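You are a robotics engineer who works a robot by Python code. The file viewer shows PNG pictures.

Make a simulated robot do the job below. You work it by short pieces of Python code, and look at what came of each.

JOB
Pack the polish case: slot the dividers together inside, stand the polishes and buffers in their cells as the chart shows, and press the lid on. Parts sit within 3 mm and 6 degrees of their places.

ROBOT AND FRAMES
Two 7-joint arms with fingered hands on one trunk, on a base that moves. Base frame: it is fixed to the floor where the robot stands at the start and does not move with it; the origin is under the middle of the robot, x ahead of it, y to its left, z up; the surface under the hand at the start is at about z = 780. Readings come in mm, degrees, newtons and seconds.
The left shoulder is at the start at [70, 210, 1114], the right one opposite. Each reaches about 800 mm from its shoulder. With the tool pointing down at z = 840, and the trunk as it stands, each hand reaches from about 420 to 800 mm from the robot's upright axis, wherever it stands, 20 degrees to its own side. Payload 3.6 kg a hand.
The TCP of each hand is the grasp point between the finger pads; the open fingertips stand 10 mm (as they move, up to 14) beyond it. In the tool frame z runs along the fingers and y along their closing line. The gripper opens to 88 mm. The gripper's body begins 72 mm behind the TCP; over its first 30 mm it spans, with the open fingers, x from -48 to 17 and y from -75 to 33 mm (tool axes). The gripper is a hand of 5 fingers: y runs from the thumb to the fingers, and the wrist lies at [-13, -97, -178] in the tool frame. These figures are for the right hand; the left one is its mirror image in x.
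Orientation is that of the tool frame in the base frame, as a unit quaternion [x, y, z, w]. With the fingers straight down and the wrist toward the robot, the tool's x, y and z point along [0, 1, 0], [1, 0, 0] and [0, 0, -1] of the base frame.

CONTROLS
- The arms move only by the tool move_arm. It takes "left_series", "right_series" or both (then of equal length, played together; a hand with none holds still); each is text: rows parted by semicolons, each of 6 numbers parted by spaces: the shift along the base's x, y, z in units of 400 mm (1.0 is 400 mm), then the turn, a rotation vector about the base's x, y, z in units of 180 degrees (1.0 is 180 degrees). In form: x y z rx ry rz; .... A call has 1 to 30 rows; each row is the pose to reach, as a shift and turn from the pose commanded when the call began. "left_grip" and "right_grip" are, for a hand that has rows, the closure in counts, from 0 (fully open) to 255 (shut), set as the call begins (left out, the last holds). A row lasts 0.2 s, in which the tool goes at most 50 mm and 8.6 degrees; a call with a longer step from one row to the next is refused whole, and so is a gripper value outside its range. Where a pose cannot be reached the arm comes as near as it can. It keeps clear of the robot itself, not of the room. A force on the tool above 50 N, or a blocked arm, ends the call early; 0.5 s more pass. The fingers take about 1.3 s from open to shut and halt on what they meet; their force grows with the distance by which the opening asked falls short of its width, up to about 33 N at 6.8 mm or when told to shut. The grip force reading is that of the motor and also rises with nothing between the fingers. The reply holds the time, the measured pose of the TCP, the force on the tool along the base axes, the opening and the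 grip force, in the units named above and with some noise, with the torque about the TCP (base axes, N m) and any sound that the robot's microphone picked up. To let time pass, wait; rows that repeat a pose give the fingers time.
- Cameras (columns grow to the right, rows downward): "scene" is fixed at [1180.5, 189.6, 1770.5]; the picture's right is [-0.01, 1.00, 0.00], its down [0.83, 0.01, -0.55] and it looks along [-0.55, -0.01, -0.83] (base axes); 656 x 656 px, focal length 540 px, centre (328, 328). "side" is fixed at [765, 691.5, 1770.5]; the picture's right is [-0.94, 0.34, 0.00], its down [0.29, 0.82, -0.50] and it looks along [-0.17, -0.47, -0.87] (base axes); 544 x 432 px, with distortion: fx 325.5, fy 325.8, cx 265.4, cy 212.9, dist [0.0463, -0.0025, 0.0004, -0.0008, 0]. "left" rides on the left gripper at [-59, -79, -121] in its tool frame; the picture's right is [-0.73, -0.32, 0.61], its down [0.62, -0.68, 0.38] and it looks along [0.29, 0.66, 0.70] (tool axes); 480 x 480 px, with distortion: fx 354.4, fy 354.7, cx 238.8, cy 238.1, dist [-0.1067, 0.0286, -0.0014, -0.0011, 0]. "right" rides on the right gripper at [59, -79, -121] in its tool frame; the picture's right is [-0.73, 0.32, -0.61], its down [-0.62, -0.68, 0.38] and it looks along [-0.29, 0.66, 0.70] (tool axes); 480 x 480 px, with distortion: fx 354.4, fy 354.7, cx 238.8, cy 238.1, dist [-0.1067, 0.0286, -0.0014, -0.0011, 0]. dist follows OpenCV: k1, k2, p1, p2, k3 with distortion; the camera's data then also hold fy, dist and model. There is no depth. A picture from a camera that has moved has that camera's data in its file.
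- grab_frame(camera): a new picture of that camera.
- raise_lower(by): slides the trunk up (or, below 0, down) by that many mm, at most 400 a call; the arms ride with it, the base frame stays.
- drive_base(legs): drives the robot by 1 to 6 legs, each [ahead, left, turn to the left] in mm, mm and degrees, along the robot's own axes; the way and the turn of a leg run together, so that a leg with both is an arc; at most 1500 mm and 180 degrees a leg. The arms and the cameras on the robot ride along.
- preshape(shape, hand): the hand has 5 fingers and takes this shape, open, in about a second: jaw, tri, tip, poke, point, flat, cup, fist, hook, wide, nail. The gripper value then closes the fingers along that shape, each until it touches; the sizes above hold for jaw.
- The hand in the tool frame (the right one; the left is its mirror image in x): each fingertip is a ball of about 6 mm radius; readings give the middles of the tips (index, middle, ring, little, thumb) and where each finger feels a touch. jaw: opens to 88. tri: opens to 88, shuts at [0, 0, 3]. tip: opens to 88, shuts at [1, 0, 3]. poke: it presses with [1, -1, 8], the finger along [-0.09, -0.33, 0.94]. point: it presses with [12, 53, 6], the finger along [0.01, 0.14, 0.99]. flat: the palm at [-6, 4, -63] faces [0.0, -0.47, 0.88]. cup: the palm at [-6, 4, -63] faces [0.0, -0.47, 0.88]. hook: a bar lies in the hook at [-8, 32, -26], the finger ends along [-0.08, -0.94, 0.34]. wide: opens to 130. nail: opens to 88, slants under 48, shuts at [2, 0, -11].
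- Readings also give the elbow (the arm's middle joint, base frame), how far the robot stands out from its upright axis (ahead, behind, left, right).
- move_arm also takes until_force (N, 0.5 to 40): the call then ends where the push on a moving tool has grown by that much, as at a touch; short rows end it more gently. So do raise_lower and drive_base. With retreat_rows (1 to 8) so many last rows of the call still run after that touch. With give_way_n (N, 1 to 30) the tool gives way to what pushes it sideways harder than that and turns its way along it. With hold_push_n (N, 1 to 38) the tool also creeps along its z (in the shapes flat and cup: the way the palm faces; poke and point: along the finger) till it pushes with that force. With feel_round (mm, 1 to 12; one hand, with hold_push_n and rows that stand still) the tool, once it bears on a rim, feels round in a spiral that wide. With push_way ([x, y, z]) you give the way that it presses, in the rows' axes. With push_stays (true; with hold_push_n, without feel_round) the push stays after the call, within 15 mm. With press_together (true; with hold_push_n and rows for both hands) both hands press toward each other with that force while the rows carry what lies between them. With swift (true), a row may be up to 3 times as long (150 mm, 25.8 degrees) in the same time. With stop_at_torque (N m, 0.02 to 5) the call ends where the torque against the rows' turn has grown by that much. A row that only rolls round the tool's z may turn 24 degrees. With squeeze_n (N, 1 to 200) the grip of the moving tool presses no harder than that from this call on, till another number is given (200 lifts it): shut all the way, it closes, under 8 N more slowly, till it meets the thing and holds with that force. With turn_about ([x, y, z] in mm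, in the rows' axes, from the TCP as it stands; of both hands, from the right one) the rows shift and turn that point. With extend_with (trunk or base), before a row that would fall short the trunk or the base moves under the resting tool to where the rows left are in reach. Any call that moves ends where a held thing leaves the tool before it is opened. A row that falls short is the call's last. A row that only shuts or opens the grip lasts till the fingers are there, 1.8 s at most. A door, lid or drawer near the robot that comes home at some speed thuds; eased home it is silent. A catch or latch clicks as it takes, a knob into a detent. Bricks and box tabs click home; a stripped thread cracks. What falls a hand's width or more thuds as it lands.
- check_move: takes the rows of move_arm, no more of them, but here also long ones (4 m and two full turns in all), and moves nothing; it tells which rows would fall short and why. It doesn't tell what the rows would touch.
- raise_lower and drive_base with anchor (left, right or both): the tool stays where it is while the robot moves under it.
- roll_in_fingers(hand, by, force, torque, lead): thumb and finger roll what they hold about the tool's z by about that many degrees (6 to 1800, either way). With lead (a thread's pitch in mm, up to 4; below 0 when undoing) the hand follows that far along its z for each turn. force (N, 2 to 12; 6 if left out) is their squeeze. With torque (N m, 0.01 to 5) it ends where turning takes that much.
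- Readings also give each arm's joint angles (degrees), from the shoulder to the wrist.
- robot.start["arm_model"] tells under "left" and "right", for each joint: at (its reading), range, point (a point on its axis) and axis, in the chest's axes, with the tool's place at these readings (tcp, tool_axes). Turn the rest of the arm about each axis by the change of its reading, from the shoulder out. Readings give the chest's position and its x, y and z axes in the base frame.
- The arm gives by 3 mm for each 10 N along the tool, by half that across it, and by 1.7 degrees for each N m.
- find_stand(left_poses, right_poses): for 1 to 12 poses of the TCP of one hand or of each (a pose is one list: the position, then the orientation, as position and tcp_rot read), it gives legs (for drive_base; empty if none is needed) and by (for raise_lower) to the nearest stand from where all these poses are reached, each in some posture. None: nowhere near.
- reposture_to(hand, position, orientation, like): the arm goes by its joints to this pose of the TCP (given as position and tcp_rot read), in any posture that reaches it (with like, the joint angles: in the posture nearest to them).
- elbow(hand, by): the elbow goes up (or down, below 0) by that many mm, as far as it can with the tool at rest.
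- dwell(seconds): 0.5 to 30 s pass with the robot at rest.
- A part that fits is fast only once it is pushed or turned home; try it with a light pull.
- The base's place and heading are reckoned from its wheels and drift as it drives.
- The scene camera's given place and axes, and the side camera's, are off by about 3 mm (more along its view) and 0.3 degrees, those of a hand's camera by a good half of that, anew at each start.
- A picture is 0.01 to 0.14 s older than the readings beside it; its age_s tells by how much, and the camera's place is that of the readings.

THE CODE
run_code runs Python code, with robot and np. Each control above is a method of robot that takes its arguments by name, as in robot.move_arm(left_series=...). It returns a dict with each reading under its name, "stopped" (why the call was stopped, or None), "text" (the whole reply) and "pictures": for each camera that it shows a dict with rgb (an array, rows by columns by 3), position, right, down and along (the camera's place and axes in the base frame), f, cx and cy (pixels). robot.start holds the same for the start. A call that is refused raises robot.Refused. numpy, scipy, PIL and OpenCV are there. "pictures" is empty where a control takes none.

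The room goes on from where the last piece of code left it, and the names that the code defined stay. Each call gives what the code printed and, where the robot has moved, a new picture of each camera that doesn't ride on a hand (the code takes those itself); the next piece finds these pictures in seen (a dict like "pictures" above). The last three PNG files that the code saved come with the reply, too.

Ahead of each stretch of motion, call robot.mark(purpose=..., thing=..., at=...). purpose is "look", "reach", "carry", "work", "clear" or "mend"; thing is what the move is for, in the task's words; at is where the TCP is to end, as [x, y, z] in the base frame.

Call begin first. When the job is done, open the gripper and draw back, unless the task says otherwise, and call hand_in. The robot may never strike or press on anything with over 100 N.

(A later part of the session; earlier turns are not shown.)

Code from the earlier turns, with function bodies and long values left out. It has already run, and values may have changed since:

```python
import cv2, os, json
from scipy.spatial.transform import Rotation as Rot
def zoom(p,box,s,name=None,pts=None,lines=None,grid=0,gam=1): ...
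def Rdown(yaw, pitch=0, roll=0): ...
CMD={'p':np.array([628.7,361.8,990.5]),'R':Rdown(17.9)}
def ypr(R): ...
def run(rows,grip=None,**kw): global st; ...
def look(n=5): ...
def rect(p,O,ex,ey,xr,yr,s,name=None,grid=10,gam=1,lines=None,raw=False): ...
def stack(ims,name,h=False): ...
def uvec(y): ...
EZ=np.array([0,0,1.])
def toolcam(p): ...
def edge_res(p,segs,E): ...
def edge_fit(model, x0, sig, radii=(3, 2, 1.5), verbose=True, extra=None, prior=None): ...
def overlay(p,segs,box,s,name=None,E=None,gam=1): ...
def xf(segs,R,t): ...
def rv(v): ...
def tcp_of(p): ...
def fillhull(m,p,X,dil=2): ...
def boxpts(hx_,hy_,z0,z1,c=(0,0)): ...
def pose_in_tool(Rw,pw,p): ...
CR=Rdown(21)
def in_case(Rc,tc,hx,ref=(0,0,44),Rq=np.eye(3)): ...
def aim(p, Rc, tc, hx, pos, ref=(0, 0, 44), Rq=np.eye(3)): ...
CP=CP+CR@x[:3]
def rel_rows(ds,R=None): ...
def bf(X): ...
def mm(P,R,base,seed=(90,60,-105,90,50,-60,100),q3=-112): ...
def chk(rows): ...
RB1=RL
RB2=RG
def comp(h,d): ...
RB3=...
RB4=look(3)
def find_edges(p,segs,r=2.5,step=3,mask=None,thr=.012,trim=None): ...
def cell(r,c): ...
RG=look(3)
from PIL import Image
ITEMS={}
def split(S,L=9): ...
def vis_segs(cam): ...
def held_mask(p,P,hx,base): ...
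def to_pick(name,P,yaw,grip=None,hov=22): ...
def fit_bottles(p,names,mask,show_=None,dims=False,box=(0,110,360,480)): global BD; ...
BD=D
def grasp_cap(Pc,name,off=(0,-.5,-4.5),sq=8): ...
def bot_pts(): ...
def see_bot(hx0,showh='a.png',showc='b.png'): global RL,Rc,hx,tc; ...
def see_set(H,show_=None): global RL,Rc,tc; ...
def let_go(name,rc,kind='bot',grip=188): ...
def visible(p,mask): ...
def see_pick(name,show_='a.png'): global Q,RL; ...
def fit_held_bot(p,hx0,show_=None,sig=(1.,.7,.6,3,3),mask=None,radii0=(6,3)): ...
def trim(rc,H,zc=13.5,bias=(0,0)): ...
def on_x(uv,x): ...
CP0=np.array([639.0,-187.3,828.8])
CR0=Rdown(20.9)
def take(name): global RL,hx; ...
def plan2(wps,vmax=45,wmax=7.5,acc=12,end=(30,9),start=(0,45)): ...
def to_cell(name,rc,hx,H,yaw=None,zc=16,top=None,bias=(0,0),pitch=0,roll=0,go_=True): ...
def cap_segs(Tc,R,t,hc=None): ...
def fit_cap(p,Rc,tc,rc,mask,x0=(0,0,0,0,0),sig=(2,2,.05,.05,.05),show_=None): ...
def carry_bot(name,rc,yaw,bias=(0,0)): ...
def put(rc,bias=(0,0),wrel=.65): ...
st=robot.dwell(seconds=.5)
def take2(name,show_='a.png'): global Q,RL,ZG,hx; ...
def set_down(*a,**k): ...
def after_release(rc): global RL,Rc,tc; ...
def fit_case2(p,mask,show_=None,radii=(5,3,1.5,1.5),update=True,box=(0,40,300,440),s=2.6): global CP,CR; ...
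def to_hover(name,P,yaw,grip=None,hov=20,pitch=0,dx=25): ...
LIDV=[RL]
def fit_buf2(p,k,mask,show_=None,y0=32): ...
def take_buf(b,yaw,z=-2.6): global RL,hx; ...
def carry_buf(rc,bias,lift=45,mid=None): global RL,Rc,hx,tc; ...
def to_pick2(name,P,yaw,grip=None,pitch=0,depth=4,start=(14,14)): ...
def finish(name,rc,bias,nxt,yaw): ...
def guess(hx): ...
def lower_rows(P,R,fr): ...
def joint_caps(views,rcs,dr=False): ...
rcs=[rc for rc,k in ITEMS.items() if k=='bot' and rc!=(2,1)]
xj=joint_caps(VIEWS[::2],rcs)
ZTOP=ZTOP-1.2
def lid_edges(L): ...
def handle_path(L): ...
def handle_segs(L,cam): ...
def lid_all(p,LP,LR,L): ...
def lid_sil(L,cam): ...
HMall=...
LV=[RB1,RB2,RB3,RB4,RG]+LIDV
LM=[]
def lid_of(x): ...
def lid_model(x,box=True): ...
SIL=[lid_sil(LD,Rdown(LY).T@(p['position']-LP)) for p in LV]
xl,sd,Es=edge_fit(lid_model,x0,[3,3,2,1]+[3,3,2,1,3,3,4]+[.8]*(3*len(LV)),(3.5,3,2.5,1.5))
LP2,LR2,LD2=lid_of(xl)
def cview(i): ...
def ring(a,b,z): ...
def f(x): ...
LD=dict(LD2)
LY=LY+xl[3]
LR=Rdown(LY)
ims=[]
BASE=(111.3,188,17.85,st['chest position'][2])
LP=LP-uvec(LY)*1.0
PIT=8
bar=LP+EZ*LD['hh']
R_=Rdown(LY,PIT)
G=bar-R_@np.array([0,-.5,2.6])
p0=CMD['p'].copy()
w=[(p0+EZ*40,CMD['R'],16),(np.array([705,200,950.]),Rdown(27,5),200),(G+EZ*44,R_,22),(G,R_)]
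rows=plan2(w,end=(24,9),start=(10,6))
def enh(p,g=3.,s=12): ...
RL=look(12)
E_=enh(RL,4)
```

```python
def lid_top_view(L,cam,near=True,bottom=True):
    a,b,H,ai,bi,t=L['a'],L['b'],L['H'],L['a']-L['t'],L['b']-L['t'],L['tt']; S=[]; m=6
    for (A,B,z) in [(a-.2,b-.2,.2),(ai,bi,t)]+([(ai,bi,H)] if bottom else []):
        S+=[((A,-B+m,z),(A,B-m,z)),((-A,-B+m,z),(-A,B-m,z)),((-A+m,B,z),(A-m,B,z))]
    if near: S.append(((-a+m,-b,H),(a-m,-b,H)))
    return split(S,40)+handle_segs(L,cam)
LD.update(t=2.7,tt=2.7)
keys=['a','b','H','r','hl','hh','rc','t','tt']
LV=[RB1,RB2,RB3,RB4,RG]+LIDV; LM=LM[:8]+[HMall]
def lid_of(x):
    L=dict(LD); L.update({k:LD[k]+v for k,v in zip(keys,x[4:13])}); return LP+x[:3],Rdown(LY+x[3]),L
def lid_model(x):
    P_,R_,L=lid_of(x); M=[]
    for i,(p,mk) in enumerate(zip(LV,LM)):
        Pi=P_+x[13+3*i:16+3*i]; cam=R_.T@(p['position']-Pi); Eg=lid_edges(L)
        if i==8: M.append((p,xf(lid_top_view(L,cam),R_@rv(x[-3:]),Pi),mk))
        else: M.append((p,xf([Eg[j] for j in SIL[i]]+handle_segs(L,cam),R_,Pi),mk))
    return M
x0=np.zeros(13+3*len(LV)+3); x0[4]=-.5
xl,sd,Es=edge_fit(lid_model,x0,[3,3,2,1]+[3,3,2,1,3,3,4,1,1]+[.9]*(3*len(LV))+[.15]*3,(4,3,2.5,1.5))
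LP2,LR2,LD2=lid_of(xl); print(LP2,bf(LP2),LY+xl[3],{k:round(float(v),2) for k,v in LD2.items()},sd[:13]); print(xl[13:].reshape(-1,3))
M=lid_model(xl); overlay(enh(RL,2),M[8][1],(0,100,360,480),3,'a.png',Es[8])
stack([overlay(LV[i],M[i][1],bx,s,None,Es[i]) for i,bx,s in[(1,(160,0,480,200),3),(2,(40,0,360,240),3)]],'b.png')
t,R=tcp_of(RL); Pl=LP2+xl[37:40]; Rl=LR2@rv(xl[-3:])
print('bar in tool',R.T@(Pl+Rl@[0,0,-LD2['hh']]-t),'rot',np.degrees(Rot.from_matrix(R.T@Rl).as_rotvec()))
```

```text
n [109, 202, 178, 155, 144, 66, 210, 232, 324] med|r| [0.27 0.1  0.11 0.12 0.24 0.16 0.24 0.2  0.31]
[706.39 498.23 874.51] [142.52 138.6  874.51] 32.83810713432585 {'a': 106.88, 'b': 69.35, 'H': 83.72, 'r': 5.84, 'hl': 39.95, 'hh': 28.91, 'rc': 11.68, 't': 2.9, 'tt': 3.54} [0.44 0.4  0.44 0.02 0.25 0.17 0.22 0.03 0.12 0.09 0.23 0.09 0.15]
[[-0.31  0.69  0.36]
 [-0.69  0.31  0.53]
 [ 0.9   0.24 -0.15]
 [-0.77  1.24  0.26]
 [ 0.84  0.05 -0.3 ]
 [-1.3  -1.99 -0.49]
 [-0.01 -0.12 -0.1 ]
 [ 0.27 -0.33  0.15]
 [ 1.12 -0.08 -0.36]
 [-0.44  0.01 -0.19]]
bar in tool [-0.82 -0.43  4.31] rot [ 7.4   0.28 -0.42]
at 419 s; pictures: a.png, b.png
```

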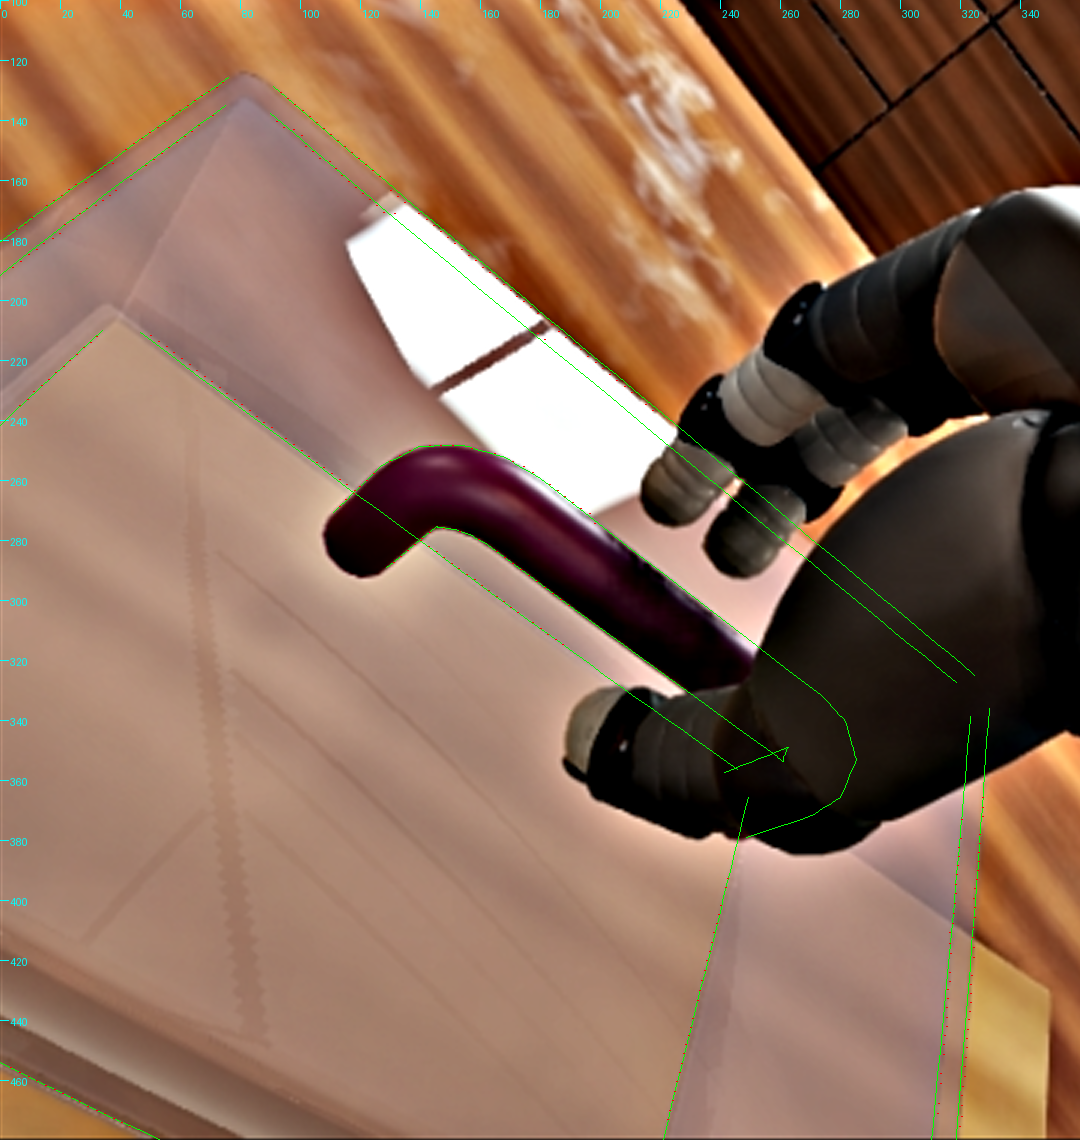

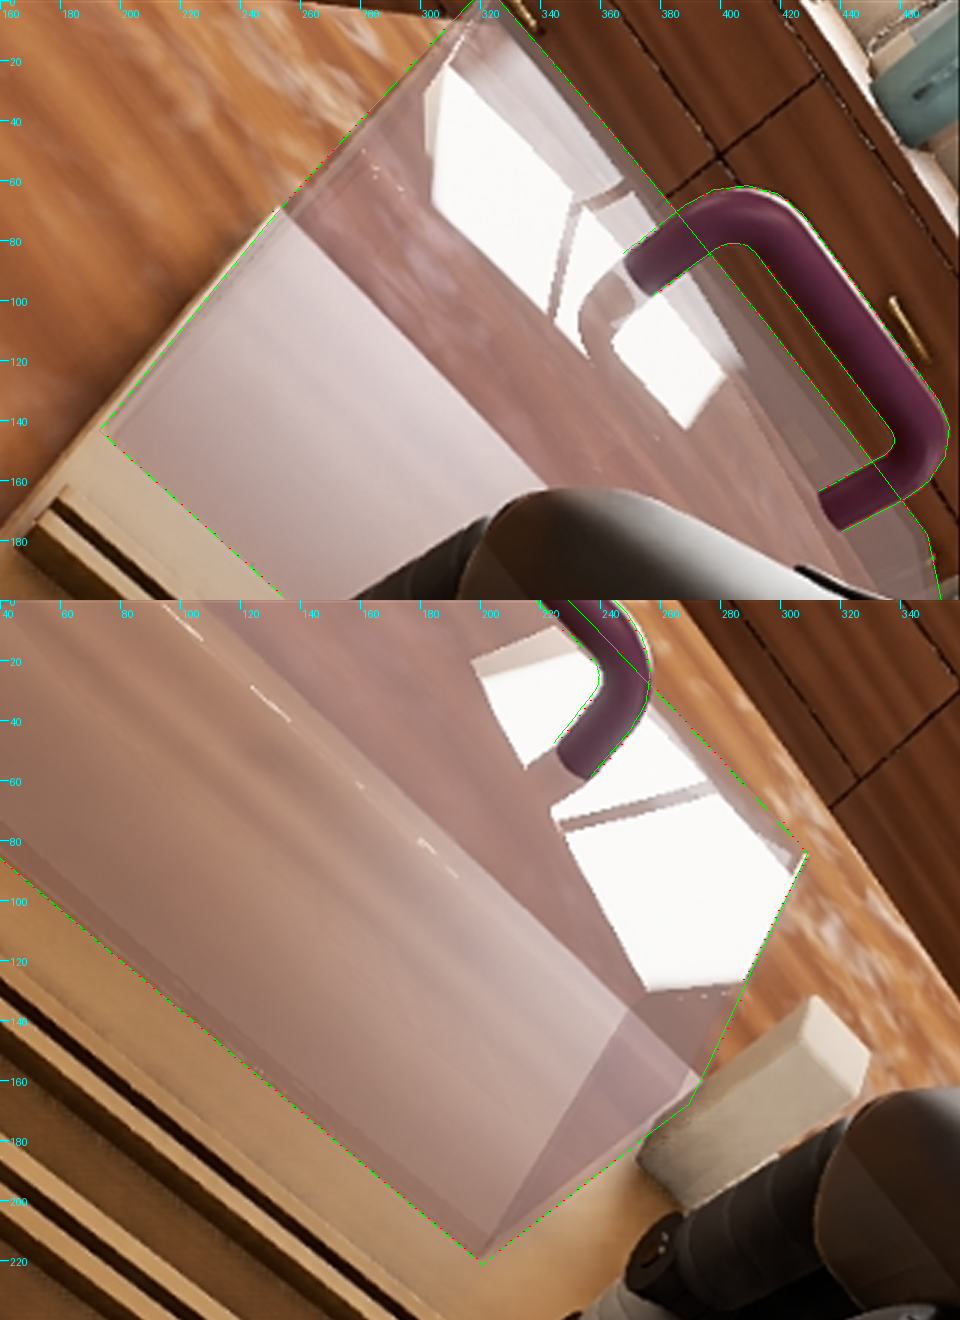

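```python
LD=dict(LD2); LD.update(a=107.,b=69.2,t=3.,tt=3.3)
d=R@np.array([-.7,0,1.8])
run(rel_rows([d]*6),grip=255,squeeze_n=22)
print(st['right_fingertips'])
def fit_lid(p,hx0,show_=None,radii=(5,3,2,1.5),sig=(2,1.5,1.5,4,3,3),mask=None,near=True,bottom=True):
    # hx: bar centre in the tool frame and the lid's turn there
    Tc=toolcam(p); mask=HMall if mask is None else mask; R0_=rv(hx0[3:6])
    def pose(x): R=R0_@rv(x[3:6]); return R,hx0[:3]+x[:3]+R@[0,0,LD['hh']]
    def m(x):
        R,t=pose(x); return [(Tc,xf(lid_top_view(LD,R.T@(Tc['position']-t),near,bottom),R,t),mask)]
    x,sd,Es=edge_fit(m,np.zeros(6),sig,radii)
    h=comp(np.r_[0,0,0,hx0[3:6]],np.r_[0,0,0,x[3:6]]); h[:3]=hx0[:3]+x[:3]
    print('lid in hand',h,'sd',sd)
    if show_: overlay(enh(Tc,2),m(x)[0][1],(0,100,360,480),3,show_,Es[0])
    return h
RL=look(10); hl_=fit_lid(RL,np.array([-.1,-.4,2.5,7.5,.28,-.42]),'a.png')
t,R=tcp_of(RL); print('lid world',ypr(R@rv(hl_[3:])),t+R@hl_[:3])
```

```text
t 421.3 stop None | pos [708.1, 497.7, 904.7] cmd [706.52 497.81 904.67] ypr [32.64  7.97 -0.48] cmd [32.68  8.    0.  ] 
   F [0.2, -1.1, 0.1] M [-0.01, 0.0, 0.03] w 6.1 gf 22.3 q [81.6, -3.1, -85.5, 55.5, 45.4, -58.7, 53.8]
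    {'right_mean force': [-0.09, -0.16, 0.45], 'right_touch': [[8.1, 4.6, 3.6], [-8.0, 4.4, 1.8], None, None, [-0.1, -7.5, 2.0]], "right joints allow a turn about the tool's z of": [40.0, -50.0]}
[[8.2, 8.8, 2.9], [-8.3, 8.9, 2.9], [-19.9, -5.6, -50.3], [-30.2, -6.5, -56.0], [-0.2, -11.6, 2.3]]
n [335] med|r| [0.23]
lid in hand [ 0.8   0.3   2.14  7.55  0.31 -0.09] sd [0.06 0.07 0.05 0.03 0.03 0.05]
lid world [32.8   0.3   0.05] [708.03 498.03 902.92]
at 421 s; pictures: scene, side, a.png
```

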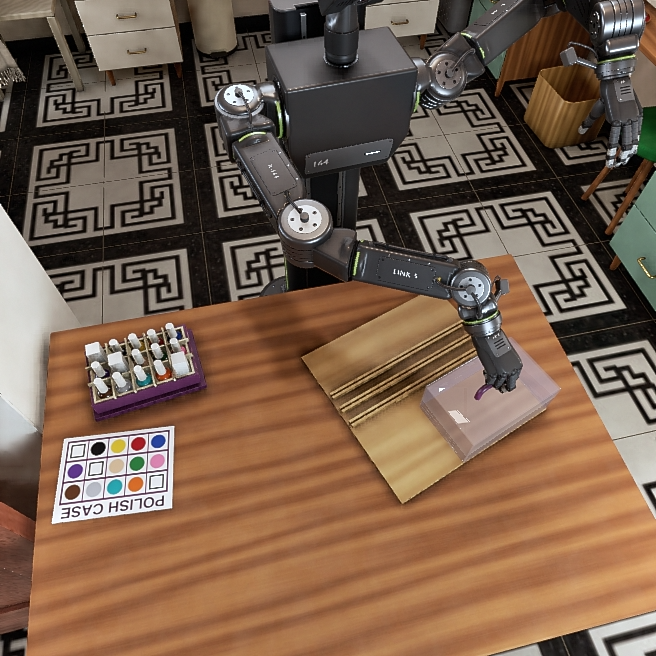

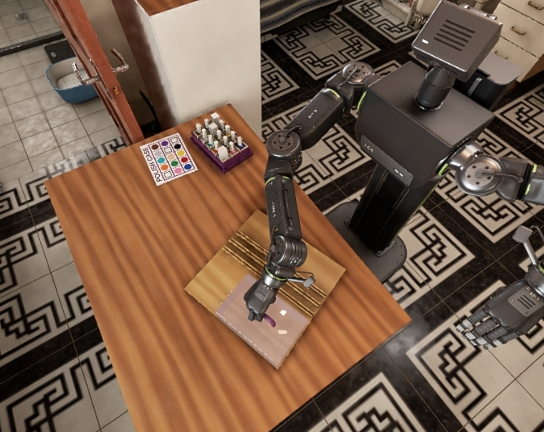

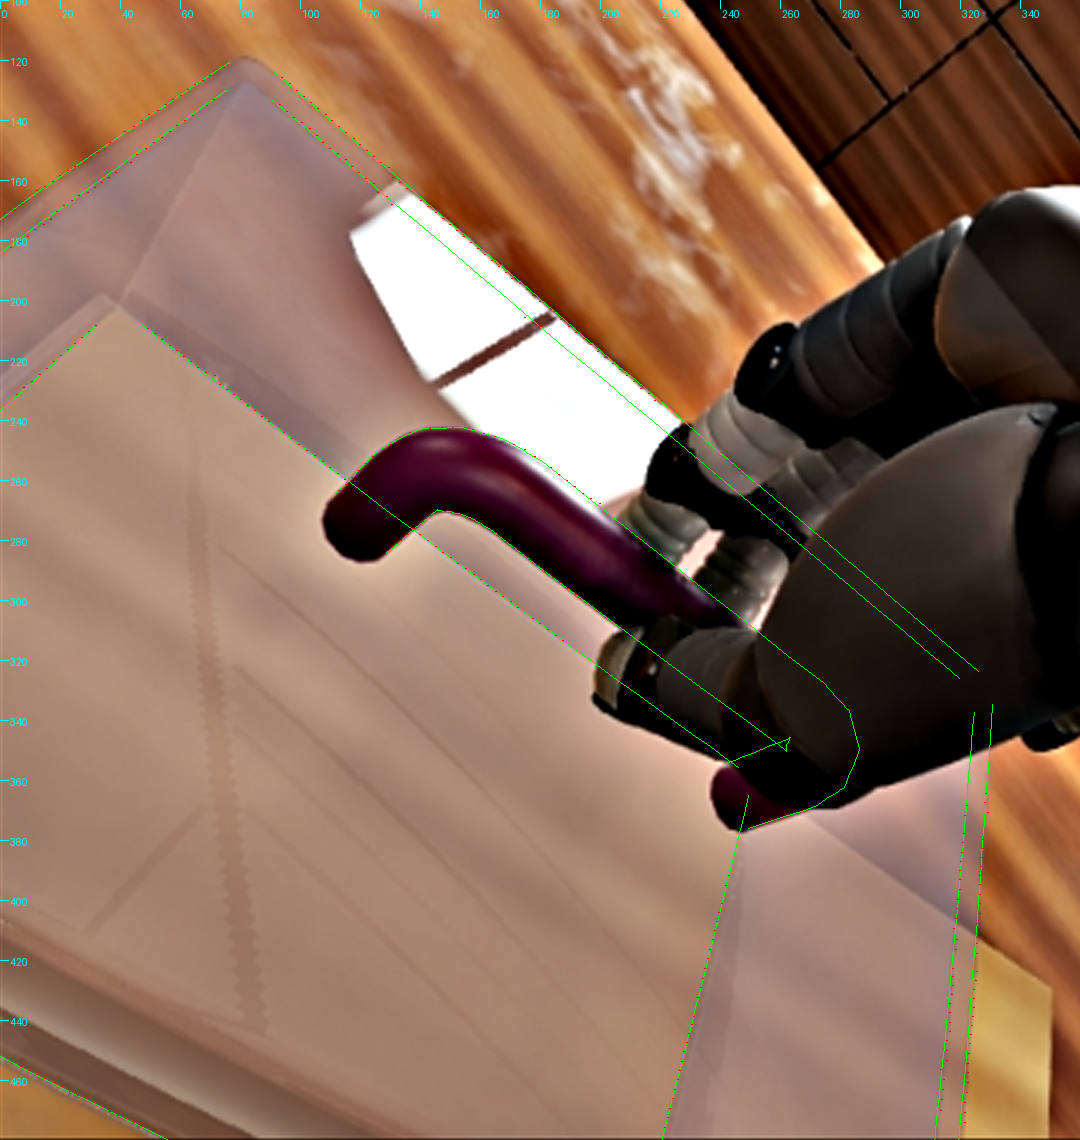

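```python
def lid_tool(Rw,pbot,h):
    # tool pose that puts the middle of the lid's mouth at pbot with axes Rw
    R=Rw@rv(h[3:6]).T
    return np.array(pbot)-R@(h[:3]+rv(h[3:6])@[0,0,LD['hh']+LD['H']]),R
p0=CMD['p'].copy(); F0=np.array(st['right_mean force'])
P_,R_=lid_tool(CR0,CP0+EZ*23.5-np.array([.8,.3,0]),hl_); print(P_,ypr(R_))
zt=P_[2]+36
w=[(p0+EZ*45,CMD['R'],22),(np.array([722,250,zt+2]),Rdown(28,7.8),110),(np.r_[P_[:2],zt+2],R_,16),(P_,R_)]
rows=plan2(w,vmax=40,acc=9,end=(28,9),start=(8,7)); print(len(rows))
for p_,r_ in rows:
    b=p_+r_@(hl_[:3]+rv(hl_[3:])@[0,0,LD['hh']+LD['H']]); q=CR0.T@(b-CP0)
    print(np.round(q),end=' ')
if len(rows)<=30 and chk(rows):
    robot.mark(purpose="carry",thing="lid",at=list(P_-EZ*60)); run(rows)
    RL=look(10); Image.fromarray(RL['rgb']).resize((1056,1056),Image.BICUBIC).save('a.png'); print(st['right_fingertips'])
```

```text
[ 637.94 -188.55  967.01] [20.83  7.55 -0.31]
27
[618. 309.  33.] [618. 309.  24.] [617. 308.   7.] [600. 303. -10.] [568. 293. -18.] [531. 282. -26.] [494. 270. -35.] [457. 258. -43.] [420. 244. -50.] [384. 229. -55.] [349. 212. -59.] [314. 193. -61.] [280. 172. -62.] [246. 151. -62.] [212. 130. -62.] [178. 110. -62.] [145.  89. -62.] [111.  68. -62.] [ 81.  49. -62.] [ 54.  33. -62.] [ 31.  18. -62.] [ 12.   7. -61.] [  1.  -0. -54.] [  0.  -1. -45.] [  0.  -1. -36.] [  0.  -1. -28.] [  0.  -1. -23.] t 428.3 stop None | pos [640.3, -187.5, 969.5] cmd [ 637.94 -188.55  967.01] ypr [21.01  7.54 -0.24] cmd [20.83  7.55 -0.31] 
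   F [0.1, 0.4, -2.2] M [0.03, -0.05, 0.0] w 5.8 gf 21.5 q [86.0, 112.6, -85.3, 111.9, 95.1, -45.8, -5.3]
    {'right_touch': [[4.8, 5.0, 2.1], [-7.5, 5.0, 2.1], None, None, [-1.0, -6.7, 1.6]], "right joints allow a turn about the tool's z of": [70.0, -60.0]}
[[5.8, 6.6, 3.4], [-7.5, 8.4, 2.3], [-21.0, -4.3, -55.2], [-31.3, -3.7, -58.7], [-1.1, -10.6, 2.5]]
at 428 s; pictures: scene, side, a.png
```

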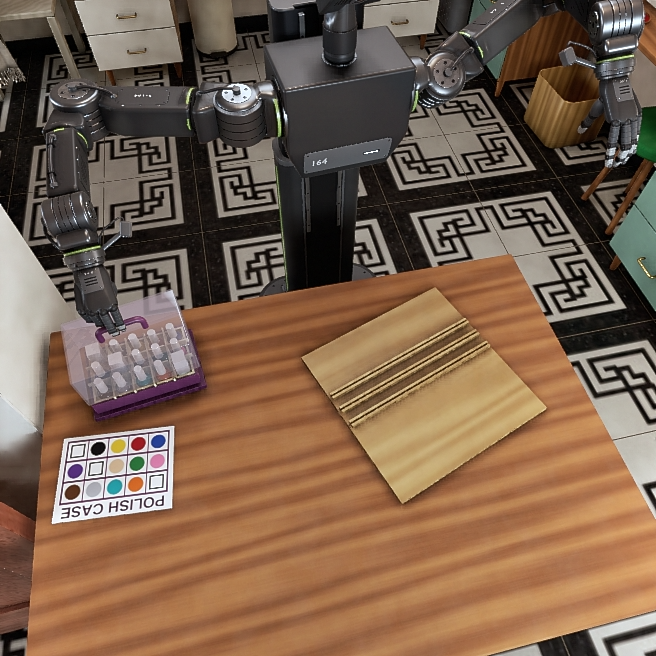

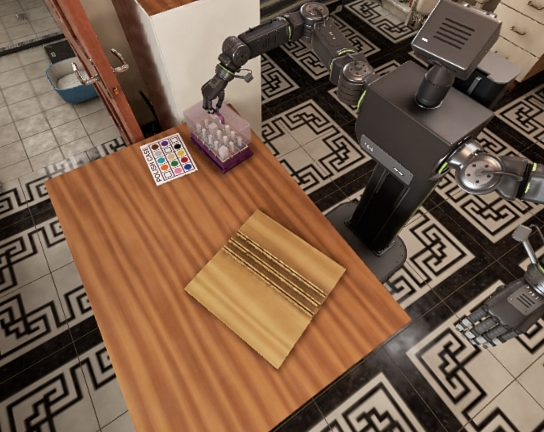

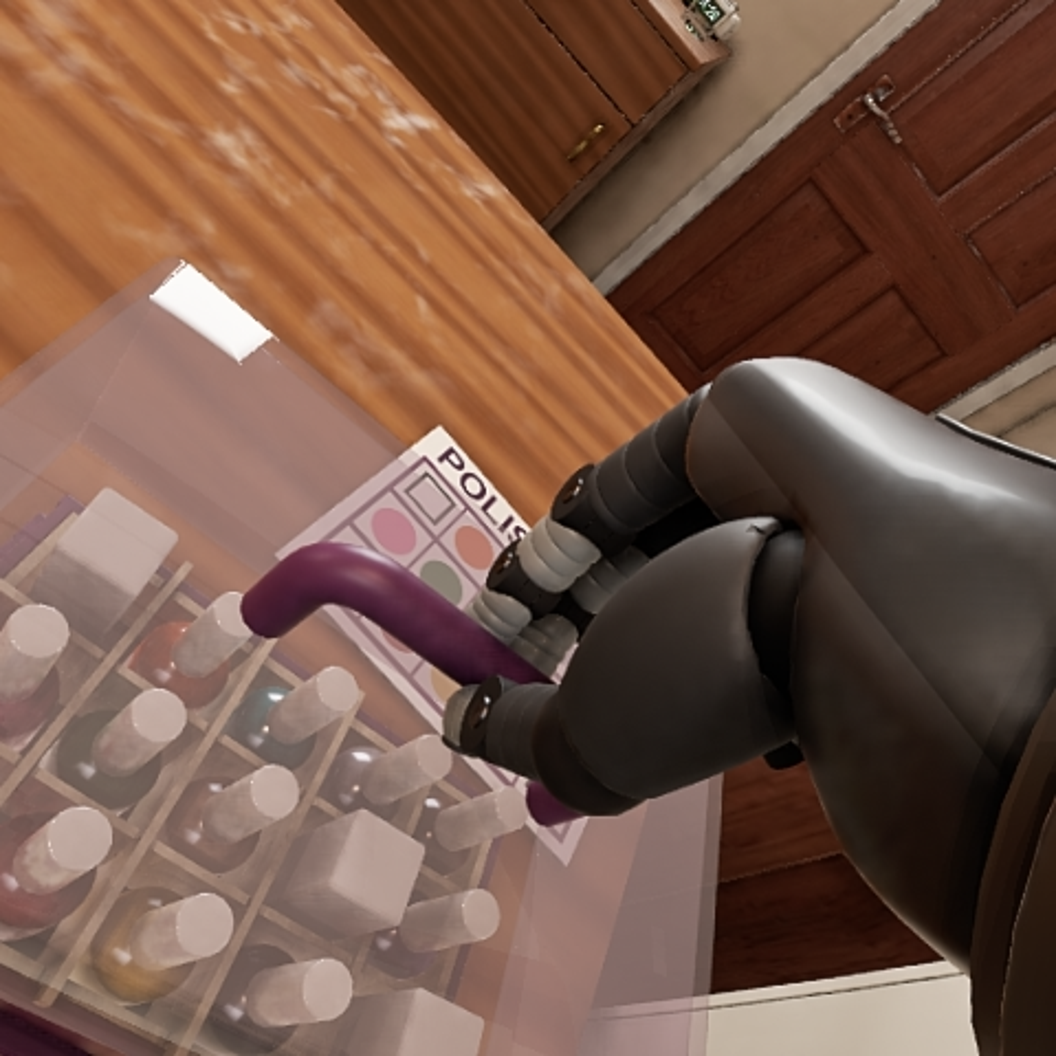

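```python
h1=fit_lid(RL,hl_,None,bottom=False,near=False); h1=fit_lid(RL,h1,'a.png',radii=(2.5,2,1.5))
CAPO={rc:xj[1+2*j:3+2*j] for j,rc in enumerate(rcs)}; CAPO[(2,2)]=np.array([-1,0.]); CAPO[(2,1)]=np.array([-2.2,.6])
def lid_mask(p,h):
    Tc=toolcam(p); mk=HMall.copy(); R=rv(h[3:]); t=h[:3]+R@[0,0,LD['hh']]; Ph=handle_path(LD)
    for a,b in zip(Ph[:-1],Ph[1:]): fillhull(mk,Tc,np.r_[boxpts(6,6,-5,5)+a,boxpts(6,6,-5,5)+b]@R.T+t,dil=1)
    return mk
def item_boxes(g=1.5):
    B=[]
    for (r,c),k in ITEMS.items():
        o=np.r_[cell(r,c),0]
        if k=='buf': B.append((o+[-13-g,-13-g,-41],o+[13+g,13+g,34]))
        else: o=o+np.r_[CAPO[(r,c)],0]; B+=[(o+[-13,-13,-4],o+[13,13,34]),(o+[-7-g,-7-g,-42],o+[7+g,7+g,0])]
    return B
def fit_case3(p,mask,show_=None,radii=(5,3,2,1.5),free=False):
    global CP,CR
    Tc=toolcam(enh(p,2.)); Tc['fine']=1; Ra,ta=pose_in_tool(CR0,CP,p); cam=Ra.T@(Tc['position']-ta); S=vis_segs(cam)
    S=[s for s in S if s[0][2]<5]
    an=np.linspace(0,2*np.pi,21); ringp=np.c_[np.cos(an),np.sin(an),0*an]*(BD['rc']-.1); K=[]
    for rc,o in CAPO.items():
        c=np.r_[cell(*rc)+o,ZTOP+.1]; v=c[:2]-cam[:2]; v/=np.linalg.norm(v)
        K+=[(rc,c+a,c+b) for a,b in zip(ringp[:-1],ringp[1:]) if (a+b)[:2]@v>-3]
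    m=lambda x:[(Tc,xf(S+[k[1:] for k in K],Ra@rv(x[3:6]),ta+Ra@x[:3]),mask)]
    x,sd,Es=edge_fit(m,np.zeros(6),[3]*3+[.08,.08,.5],radii)
    if show_: overlay(Tc,m(x)[0][1],(0,190,290,480),3.7,show_,Es[0])
    Rc,tc=Ra@rv(x[3:]),ta+Ra@x[:3]; t,R=tcp_of(p)
    print('case d',x,'sd',sd,'world',t+R@tc,ypr(R@Rc)); CP=t+R@tc
    return Rc,tc
Rc,tc=fit_case3(RL,lid_mask(RL,h1),'b.png')
def lid_in_case(h):
    Rp,pp=in_case(Rc,tc,h,ref=(0,0,LD['hh']+LD['H']))
    print(' inner mouth corners',[np.round(pp+Rp@[a*(LD['a']-LD['t']),b*(LD['b']-LD['t']),0],1) for a,b in((1,1),(-1,1),(-1,-1),(1,-1))]); return Rp,pp
lid_in_case(h1);
```

```text
n [237] med|r| [0.19]
lid in hand [-0.61 -0.01  1.66  6.89  1.34 -2.13] sd [0.06 0.11 0.1  0.07 0.05 0.08]
n [329] med|r| [0.16]
lid in hand [-0.68 -0.14  1.49  7.01  1.44 -2.09] sd [0.06 0.07 0.05 0.03 0.03 0.06]
n [421] med|r| [0.27]
case d [ 0.47 -0.02 -1.18 -0.03  0.07 -0.02] sd [0.04 0.06 0.13 0.06 0.06 0.04] world [ 640.17 -187.18  829.92] [20.92  0.03  0.07]
part in case [  1.3    1.25 -25.28] rot [-0.59  1.03 -2.3 ]
 inner mouth corners [array([107.8,  63.2, -27.8]), array([-100. ,   71.6,  -24.1]), array([-105.3,  -60.7,  -22.7]), array([102.5, -69.1, -26.4])]
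at 428 s; pictures: a.png, b.png
```

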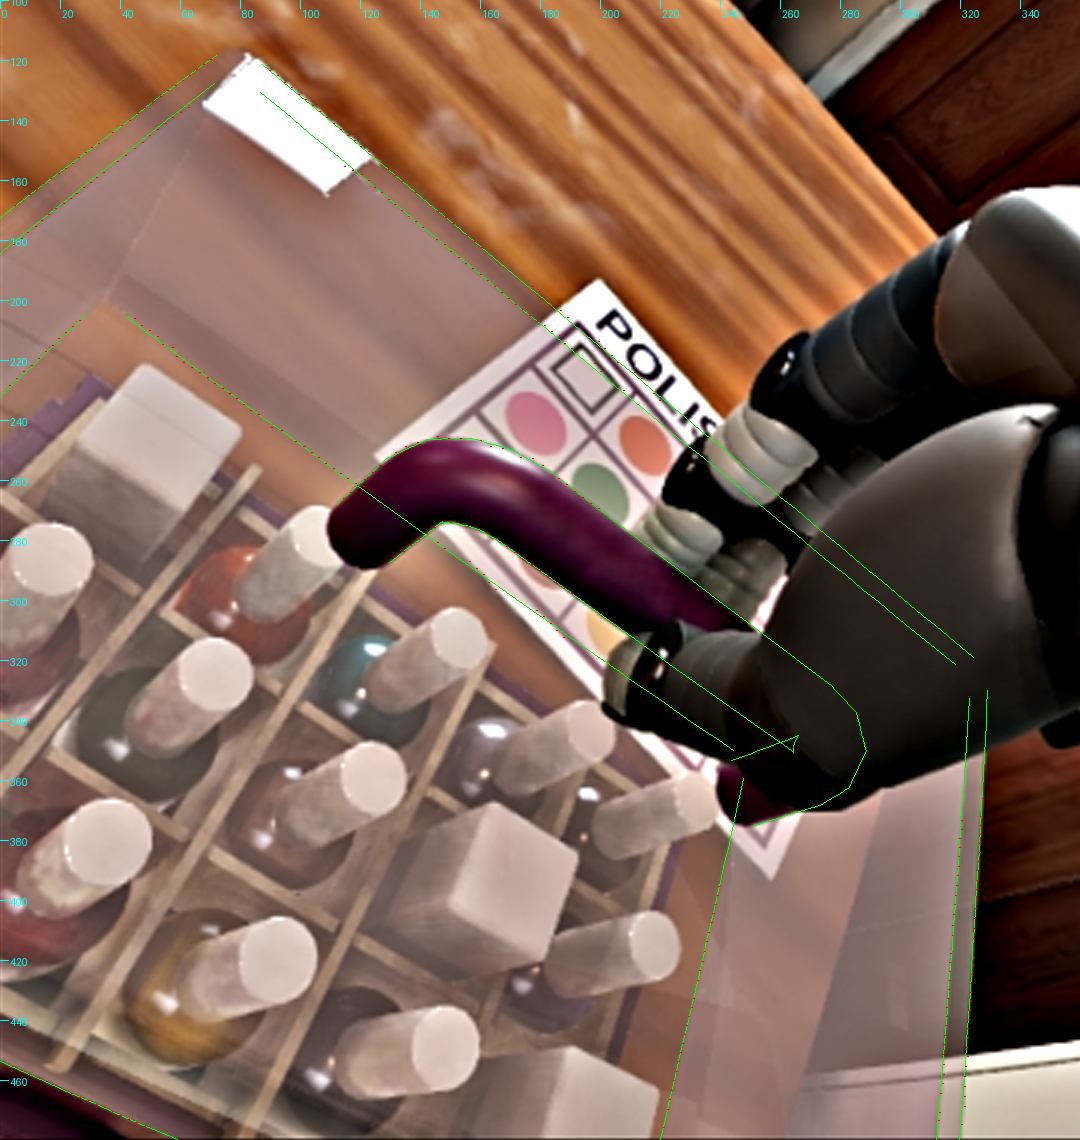

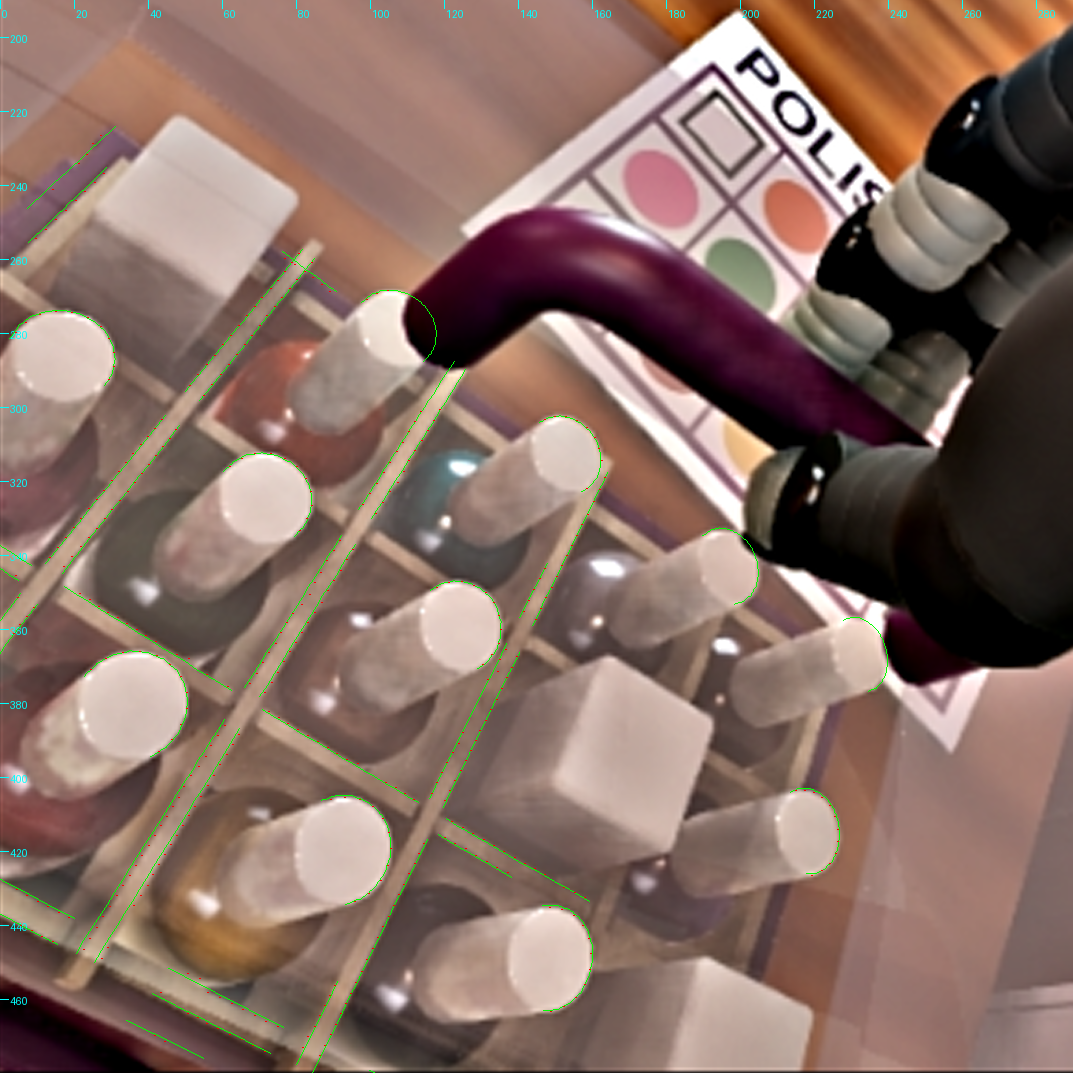

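```python
LREF=(0,0,LD['hh']+LD['H'])
P_,R_=aim(RL,Rc,tc,h1,np.array([0,0,-13.6]),ref=LREF); print(P_-CMD['p'],ypr(R_))
d=P_-CMD['p']; w_=Rot.from_matrix(R_@CMD['R'].T).as_rotvec()
rows=[(CMD['p']+np.r_[d[:2]*a,d[2]*b],Rot.from_rotvec(w_*a).as_matrix()@CMD['R']) for a,b in((.2,.08),(.55,.28),(.85,.55),(1,.8),(1,.95),(1,1))]
run(rows)
def see_lid(h0,sa='a.png',sb=None):
    global RL,h1,Rc,tc
    RL=look(10); h1=fit_lid(RL,h0,None,bottom=False,near=False,radii=(4,2.5,1.5)); h1=fit_lid(RL,h1,sa,radii=(2,1.5))
    Rc,tc=fit_case3(RL,lid_mask(RL,h1),sb); return lid_in_case(h1)
see_lid(h1,'a.png','b.png');
```

```text
[ -0.36   0.71 -11.66] [18.66  6.98 -1.36]
t 429.8 stop None | pos [638.3, -186.8, 955.5] cmd [ 637.57 -187.83  955.35] ypr [18.75  7.11 -1.26] cmd [18.66  6.98 -1.36] 
   F [0.1, -0.3, -2.3] M [0.0, -0.04, 0.01] w 4.9 gf 22.2 q [84.3, 112.8, -86.2, 113.7, 89.8, -43.6, 0.4]
    {'right_touch': [[5.8, 3.7, 2.4], [-6.1, 5.2, 1.5], None, None, [0.4, -7.0, 2.9]], "right joints allow a turn about the tool's z of": [60.0, -70.0]}
n [214] med|r| [0.32]
lid in hand [ 0.25  1.79  5.48  5.07  0.02 -3.74] sd [0.09 0.12 0.12 0.07 0.07 0.1 ]
n [271] med|r| [0.42]
lid in hand [ 0.25  2.15  5.88  4.89 -0.02 -4.01] sd [0.09 0.09 0.06 0.04 0.05 0.08]
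n [386] med|r| [0.32]
case d [ 0.06 -0.68  0.9   0.02 -0.   -0.11] sd [0.04 0.05 0.12 0.06 0.06 0.04] world [ 639.51 -187.36  829.02] [21.01 -0.02 -0.  ]
part in case [-1.78  6.55 -9.23] rot [-2.11 -1.62 -1.8 ]
 inner mouth corners [array([104.2,  69.5,  -8.6]), array([-103.6,   75.9,  -14.6]), array([-107.8,  -56.4,   -9.8]), array([100. , -62.8,  -3.8])]
at 430 s; pictures: scene, side, a.png, b.png
```

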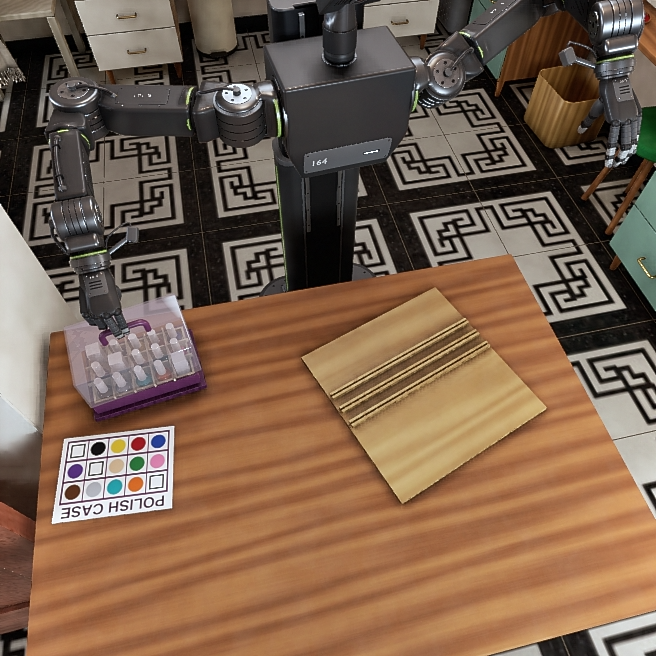

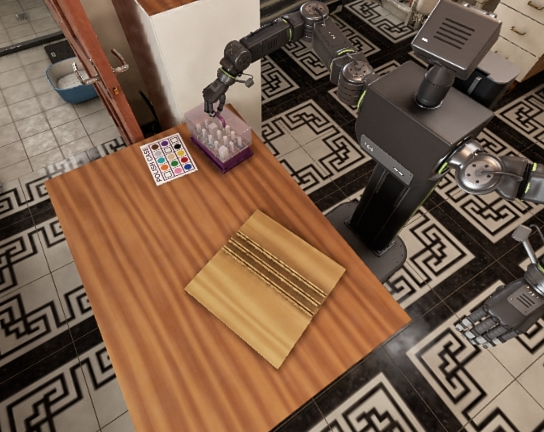

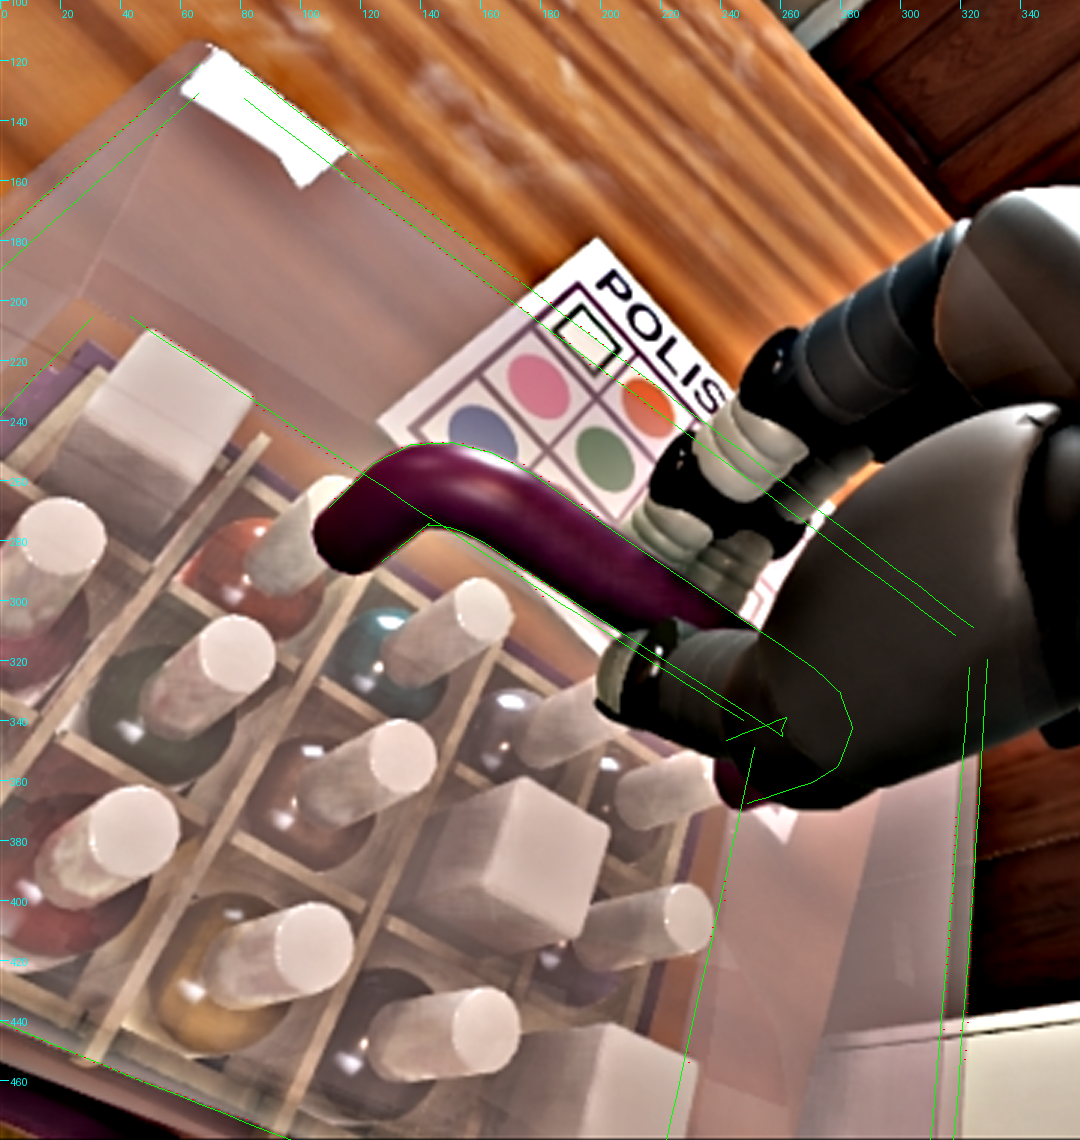

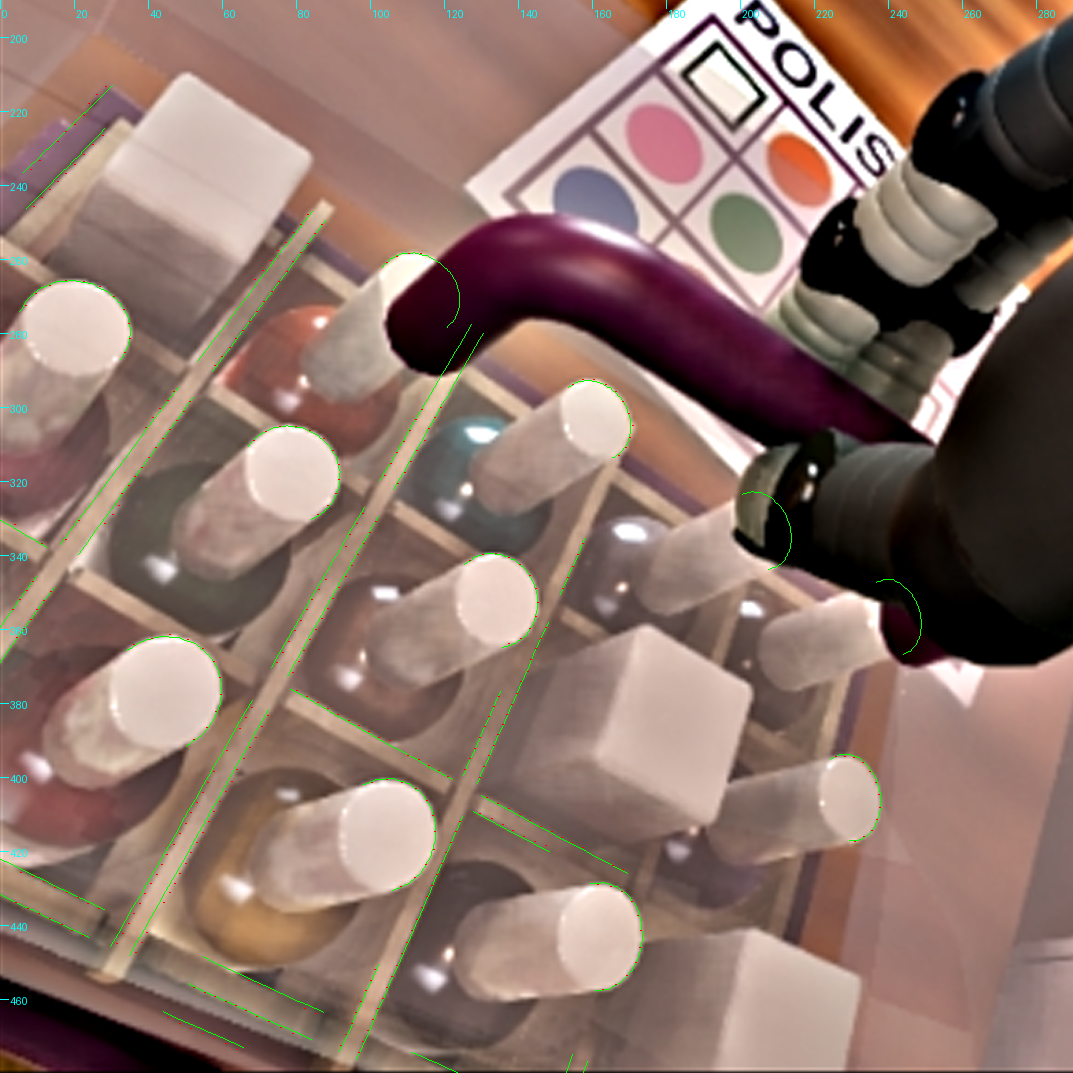

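```python
import io,contextlib
def lid_score(p,h):
    Tc=toolcam(p); R=rv(h[3:]); t=h[:3]+R@[0,0,LD['hh']]; S=xf(lid_top_view(LD,R.T@(Tc['position']-t)),R,t)
    E=find_edges(Tc,S,r=1.5,mask=HMall); r=edge_res(Tc,S,E); return np.exp(-(r/.5)**2/2).sum()
def fit_lid_ms(p,h0,show_=None):
    out=[]
    for dyaw in(0,-2,2):
        for dx in(0,1.5,-1.5):
            with contextlib.redirect_stdout(io.StringIO()):
                h=fit_lid(p,h0+[dx,0,0,0,0,dyaw],None,bottom=False,near=False,radii=(3,2),sig=(2,1,.7,3,3,3)); h=fit_lid(p,h,None,radii=(2,1.5))
            out.append((lid_score(p,h),h))
    out.sort(key=lambda o:-o[0]); print([round(o[0]) for o in out])
    return fit_lid(p,out[0][1],show_,radii=(1.5,))
h1=fit_lid_ms(RL,np.array([0,-.1,1.6,7,1.4,-3.]),'a.png'); lid_in_case(h1); print(st['right_fingertips'])
```

```text
[267, 267, 267, 267, 234, 177, 147, 131, 124]
n [320] med|r| [0.18]
lid in hand [ 0.75 -0.4   1.5   6.03  1.47 -4.99] sd [0.06 0.07 0.05 0.03 0.03 0.05]
part in case [  1.76   1.26 -13.14] rot [-0.99 -0.17 -2.86]
 inner mouth corners [array([108.9,  62.2, -13.9]), array([-98.8,  72.6, -14.6]), array([-105.4,  -59.7,  -12.4]), array([102.3, -70. , -11.7])]
[[6.8, 7.4, 2.1], [-5.0, 8.3, 3.2], [-21.0, -4.3, -55.2], [-31.3, -3.7, -58.7], [0.0, -11.4, 2.3]]
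at 430 s; pictures: a.png
```

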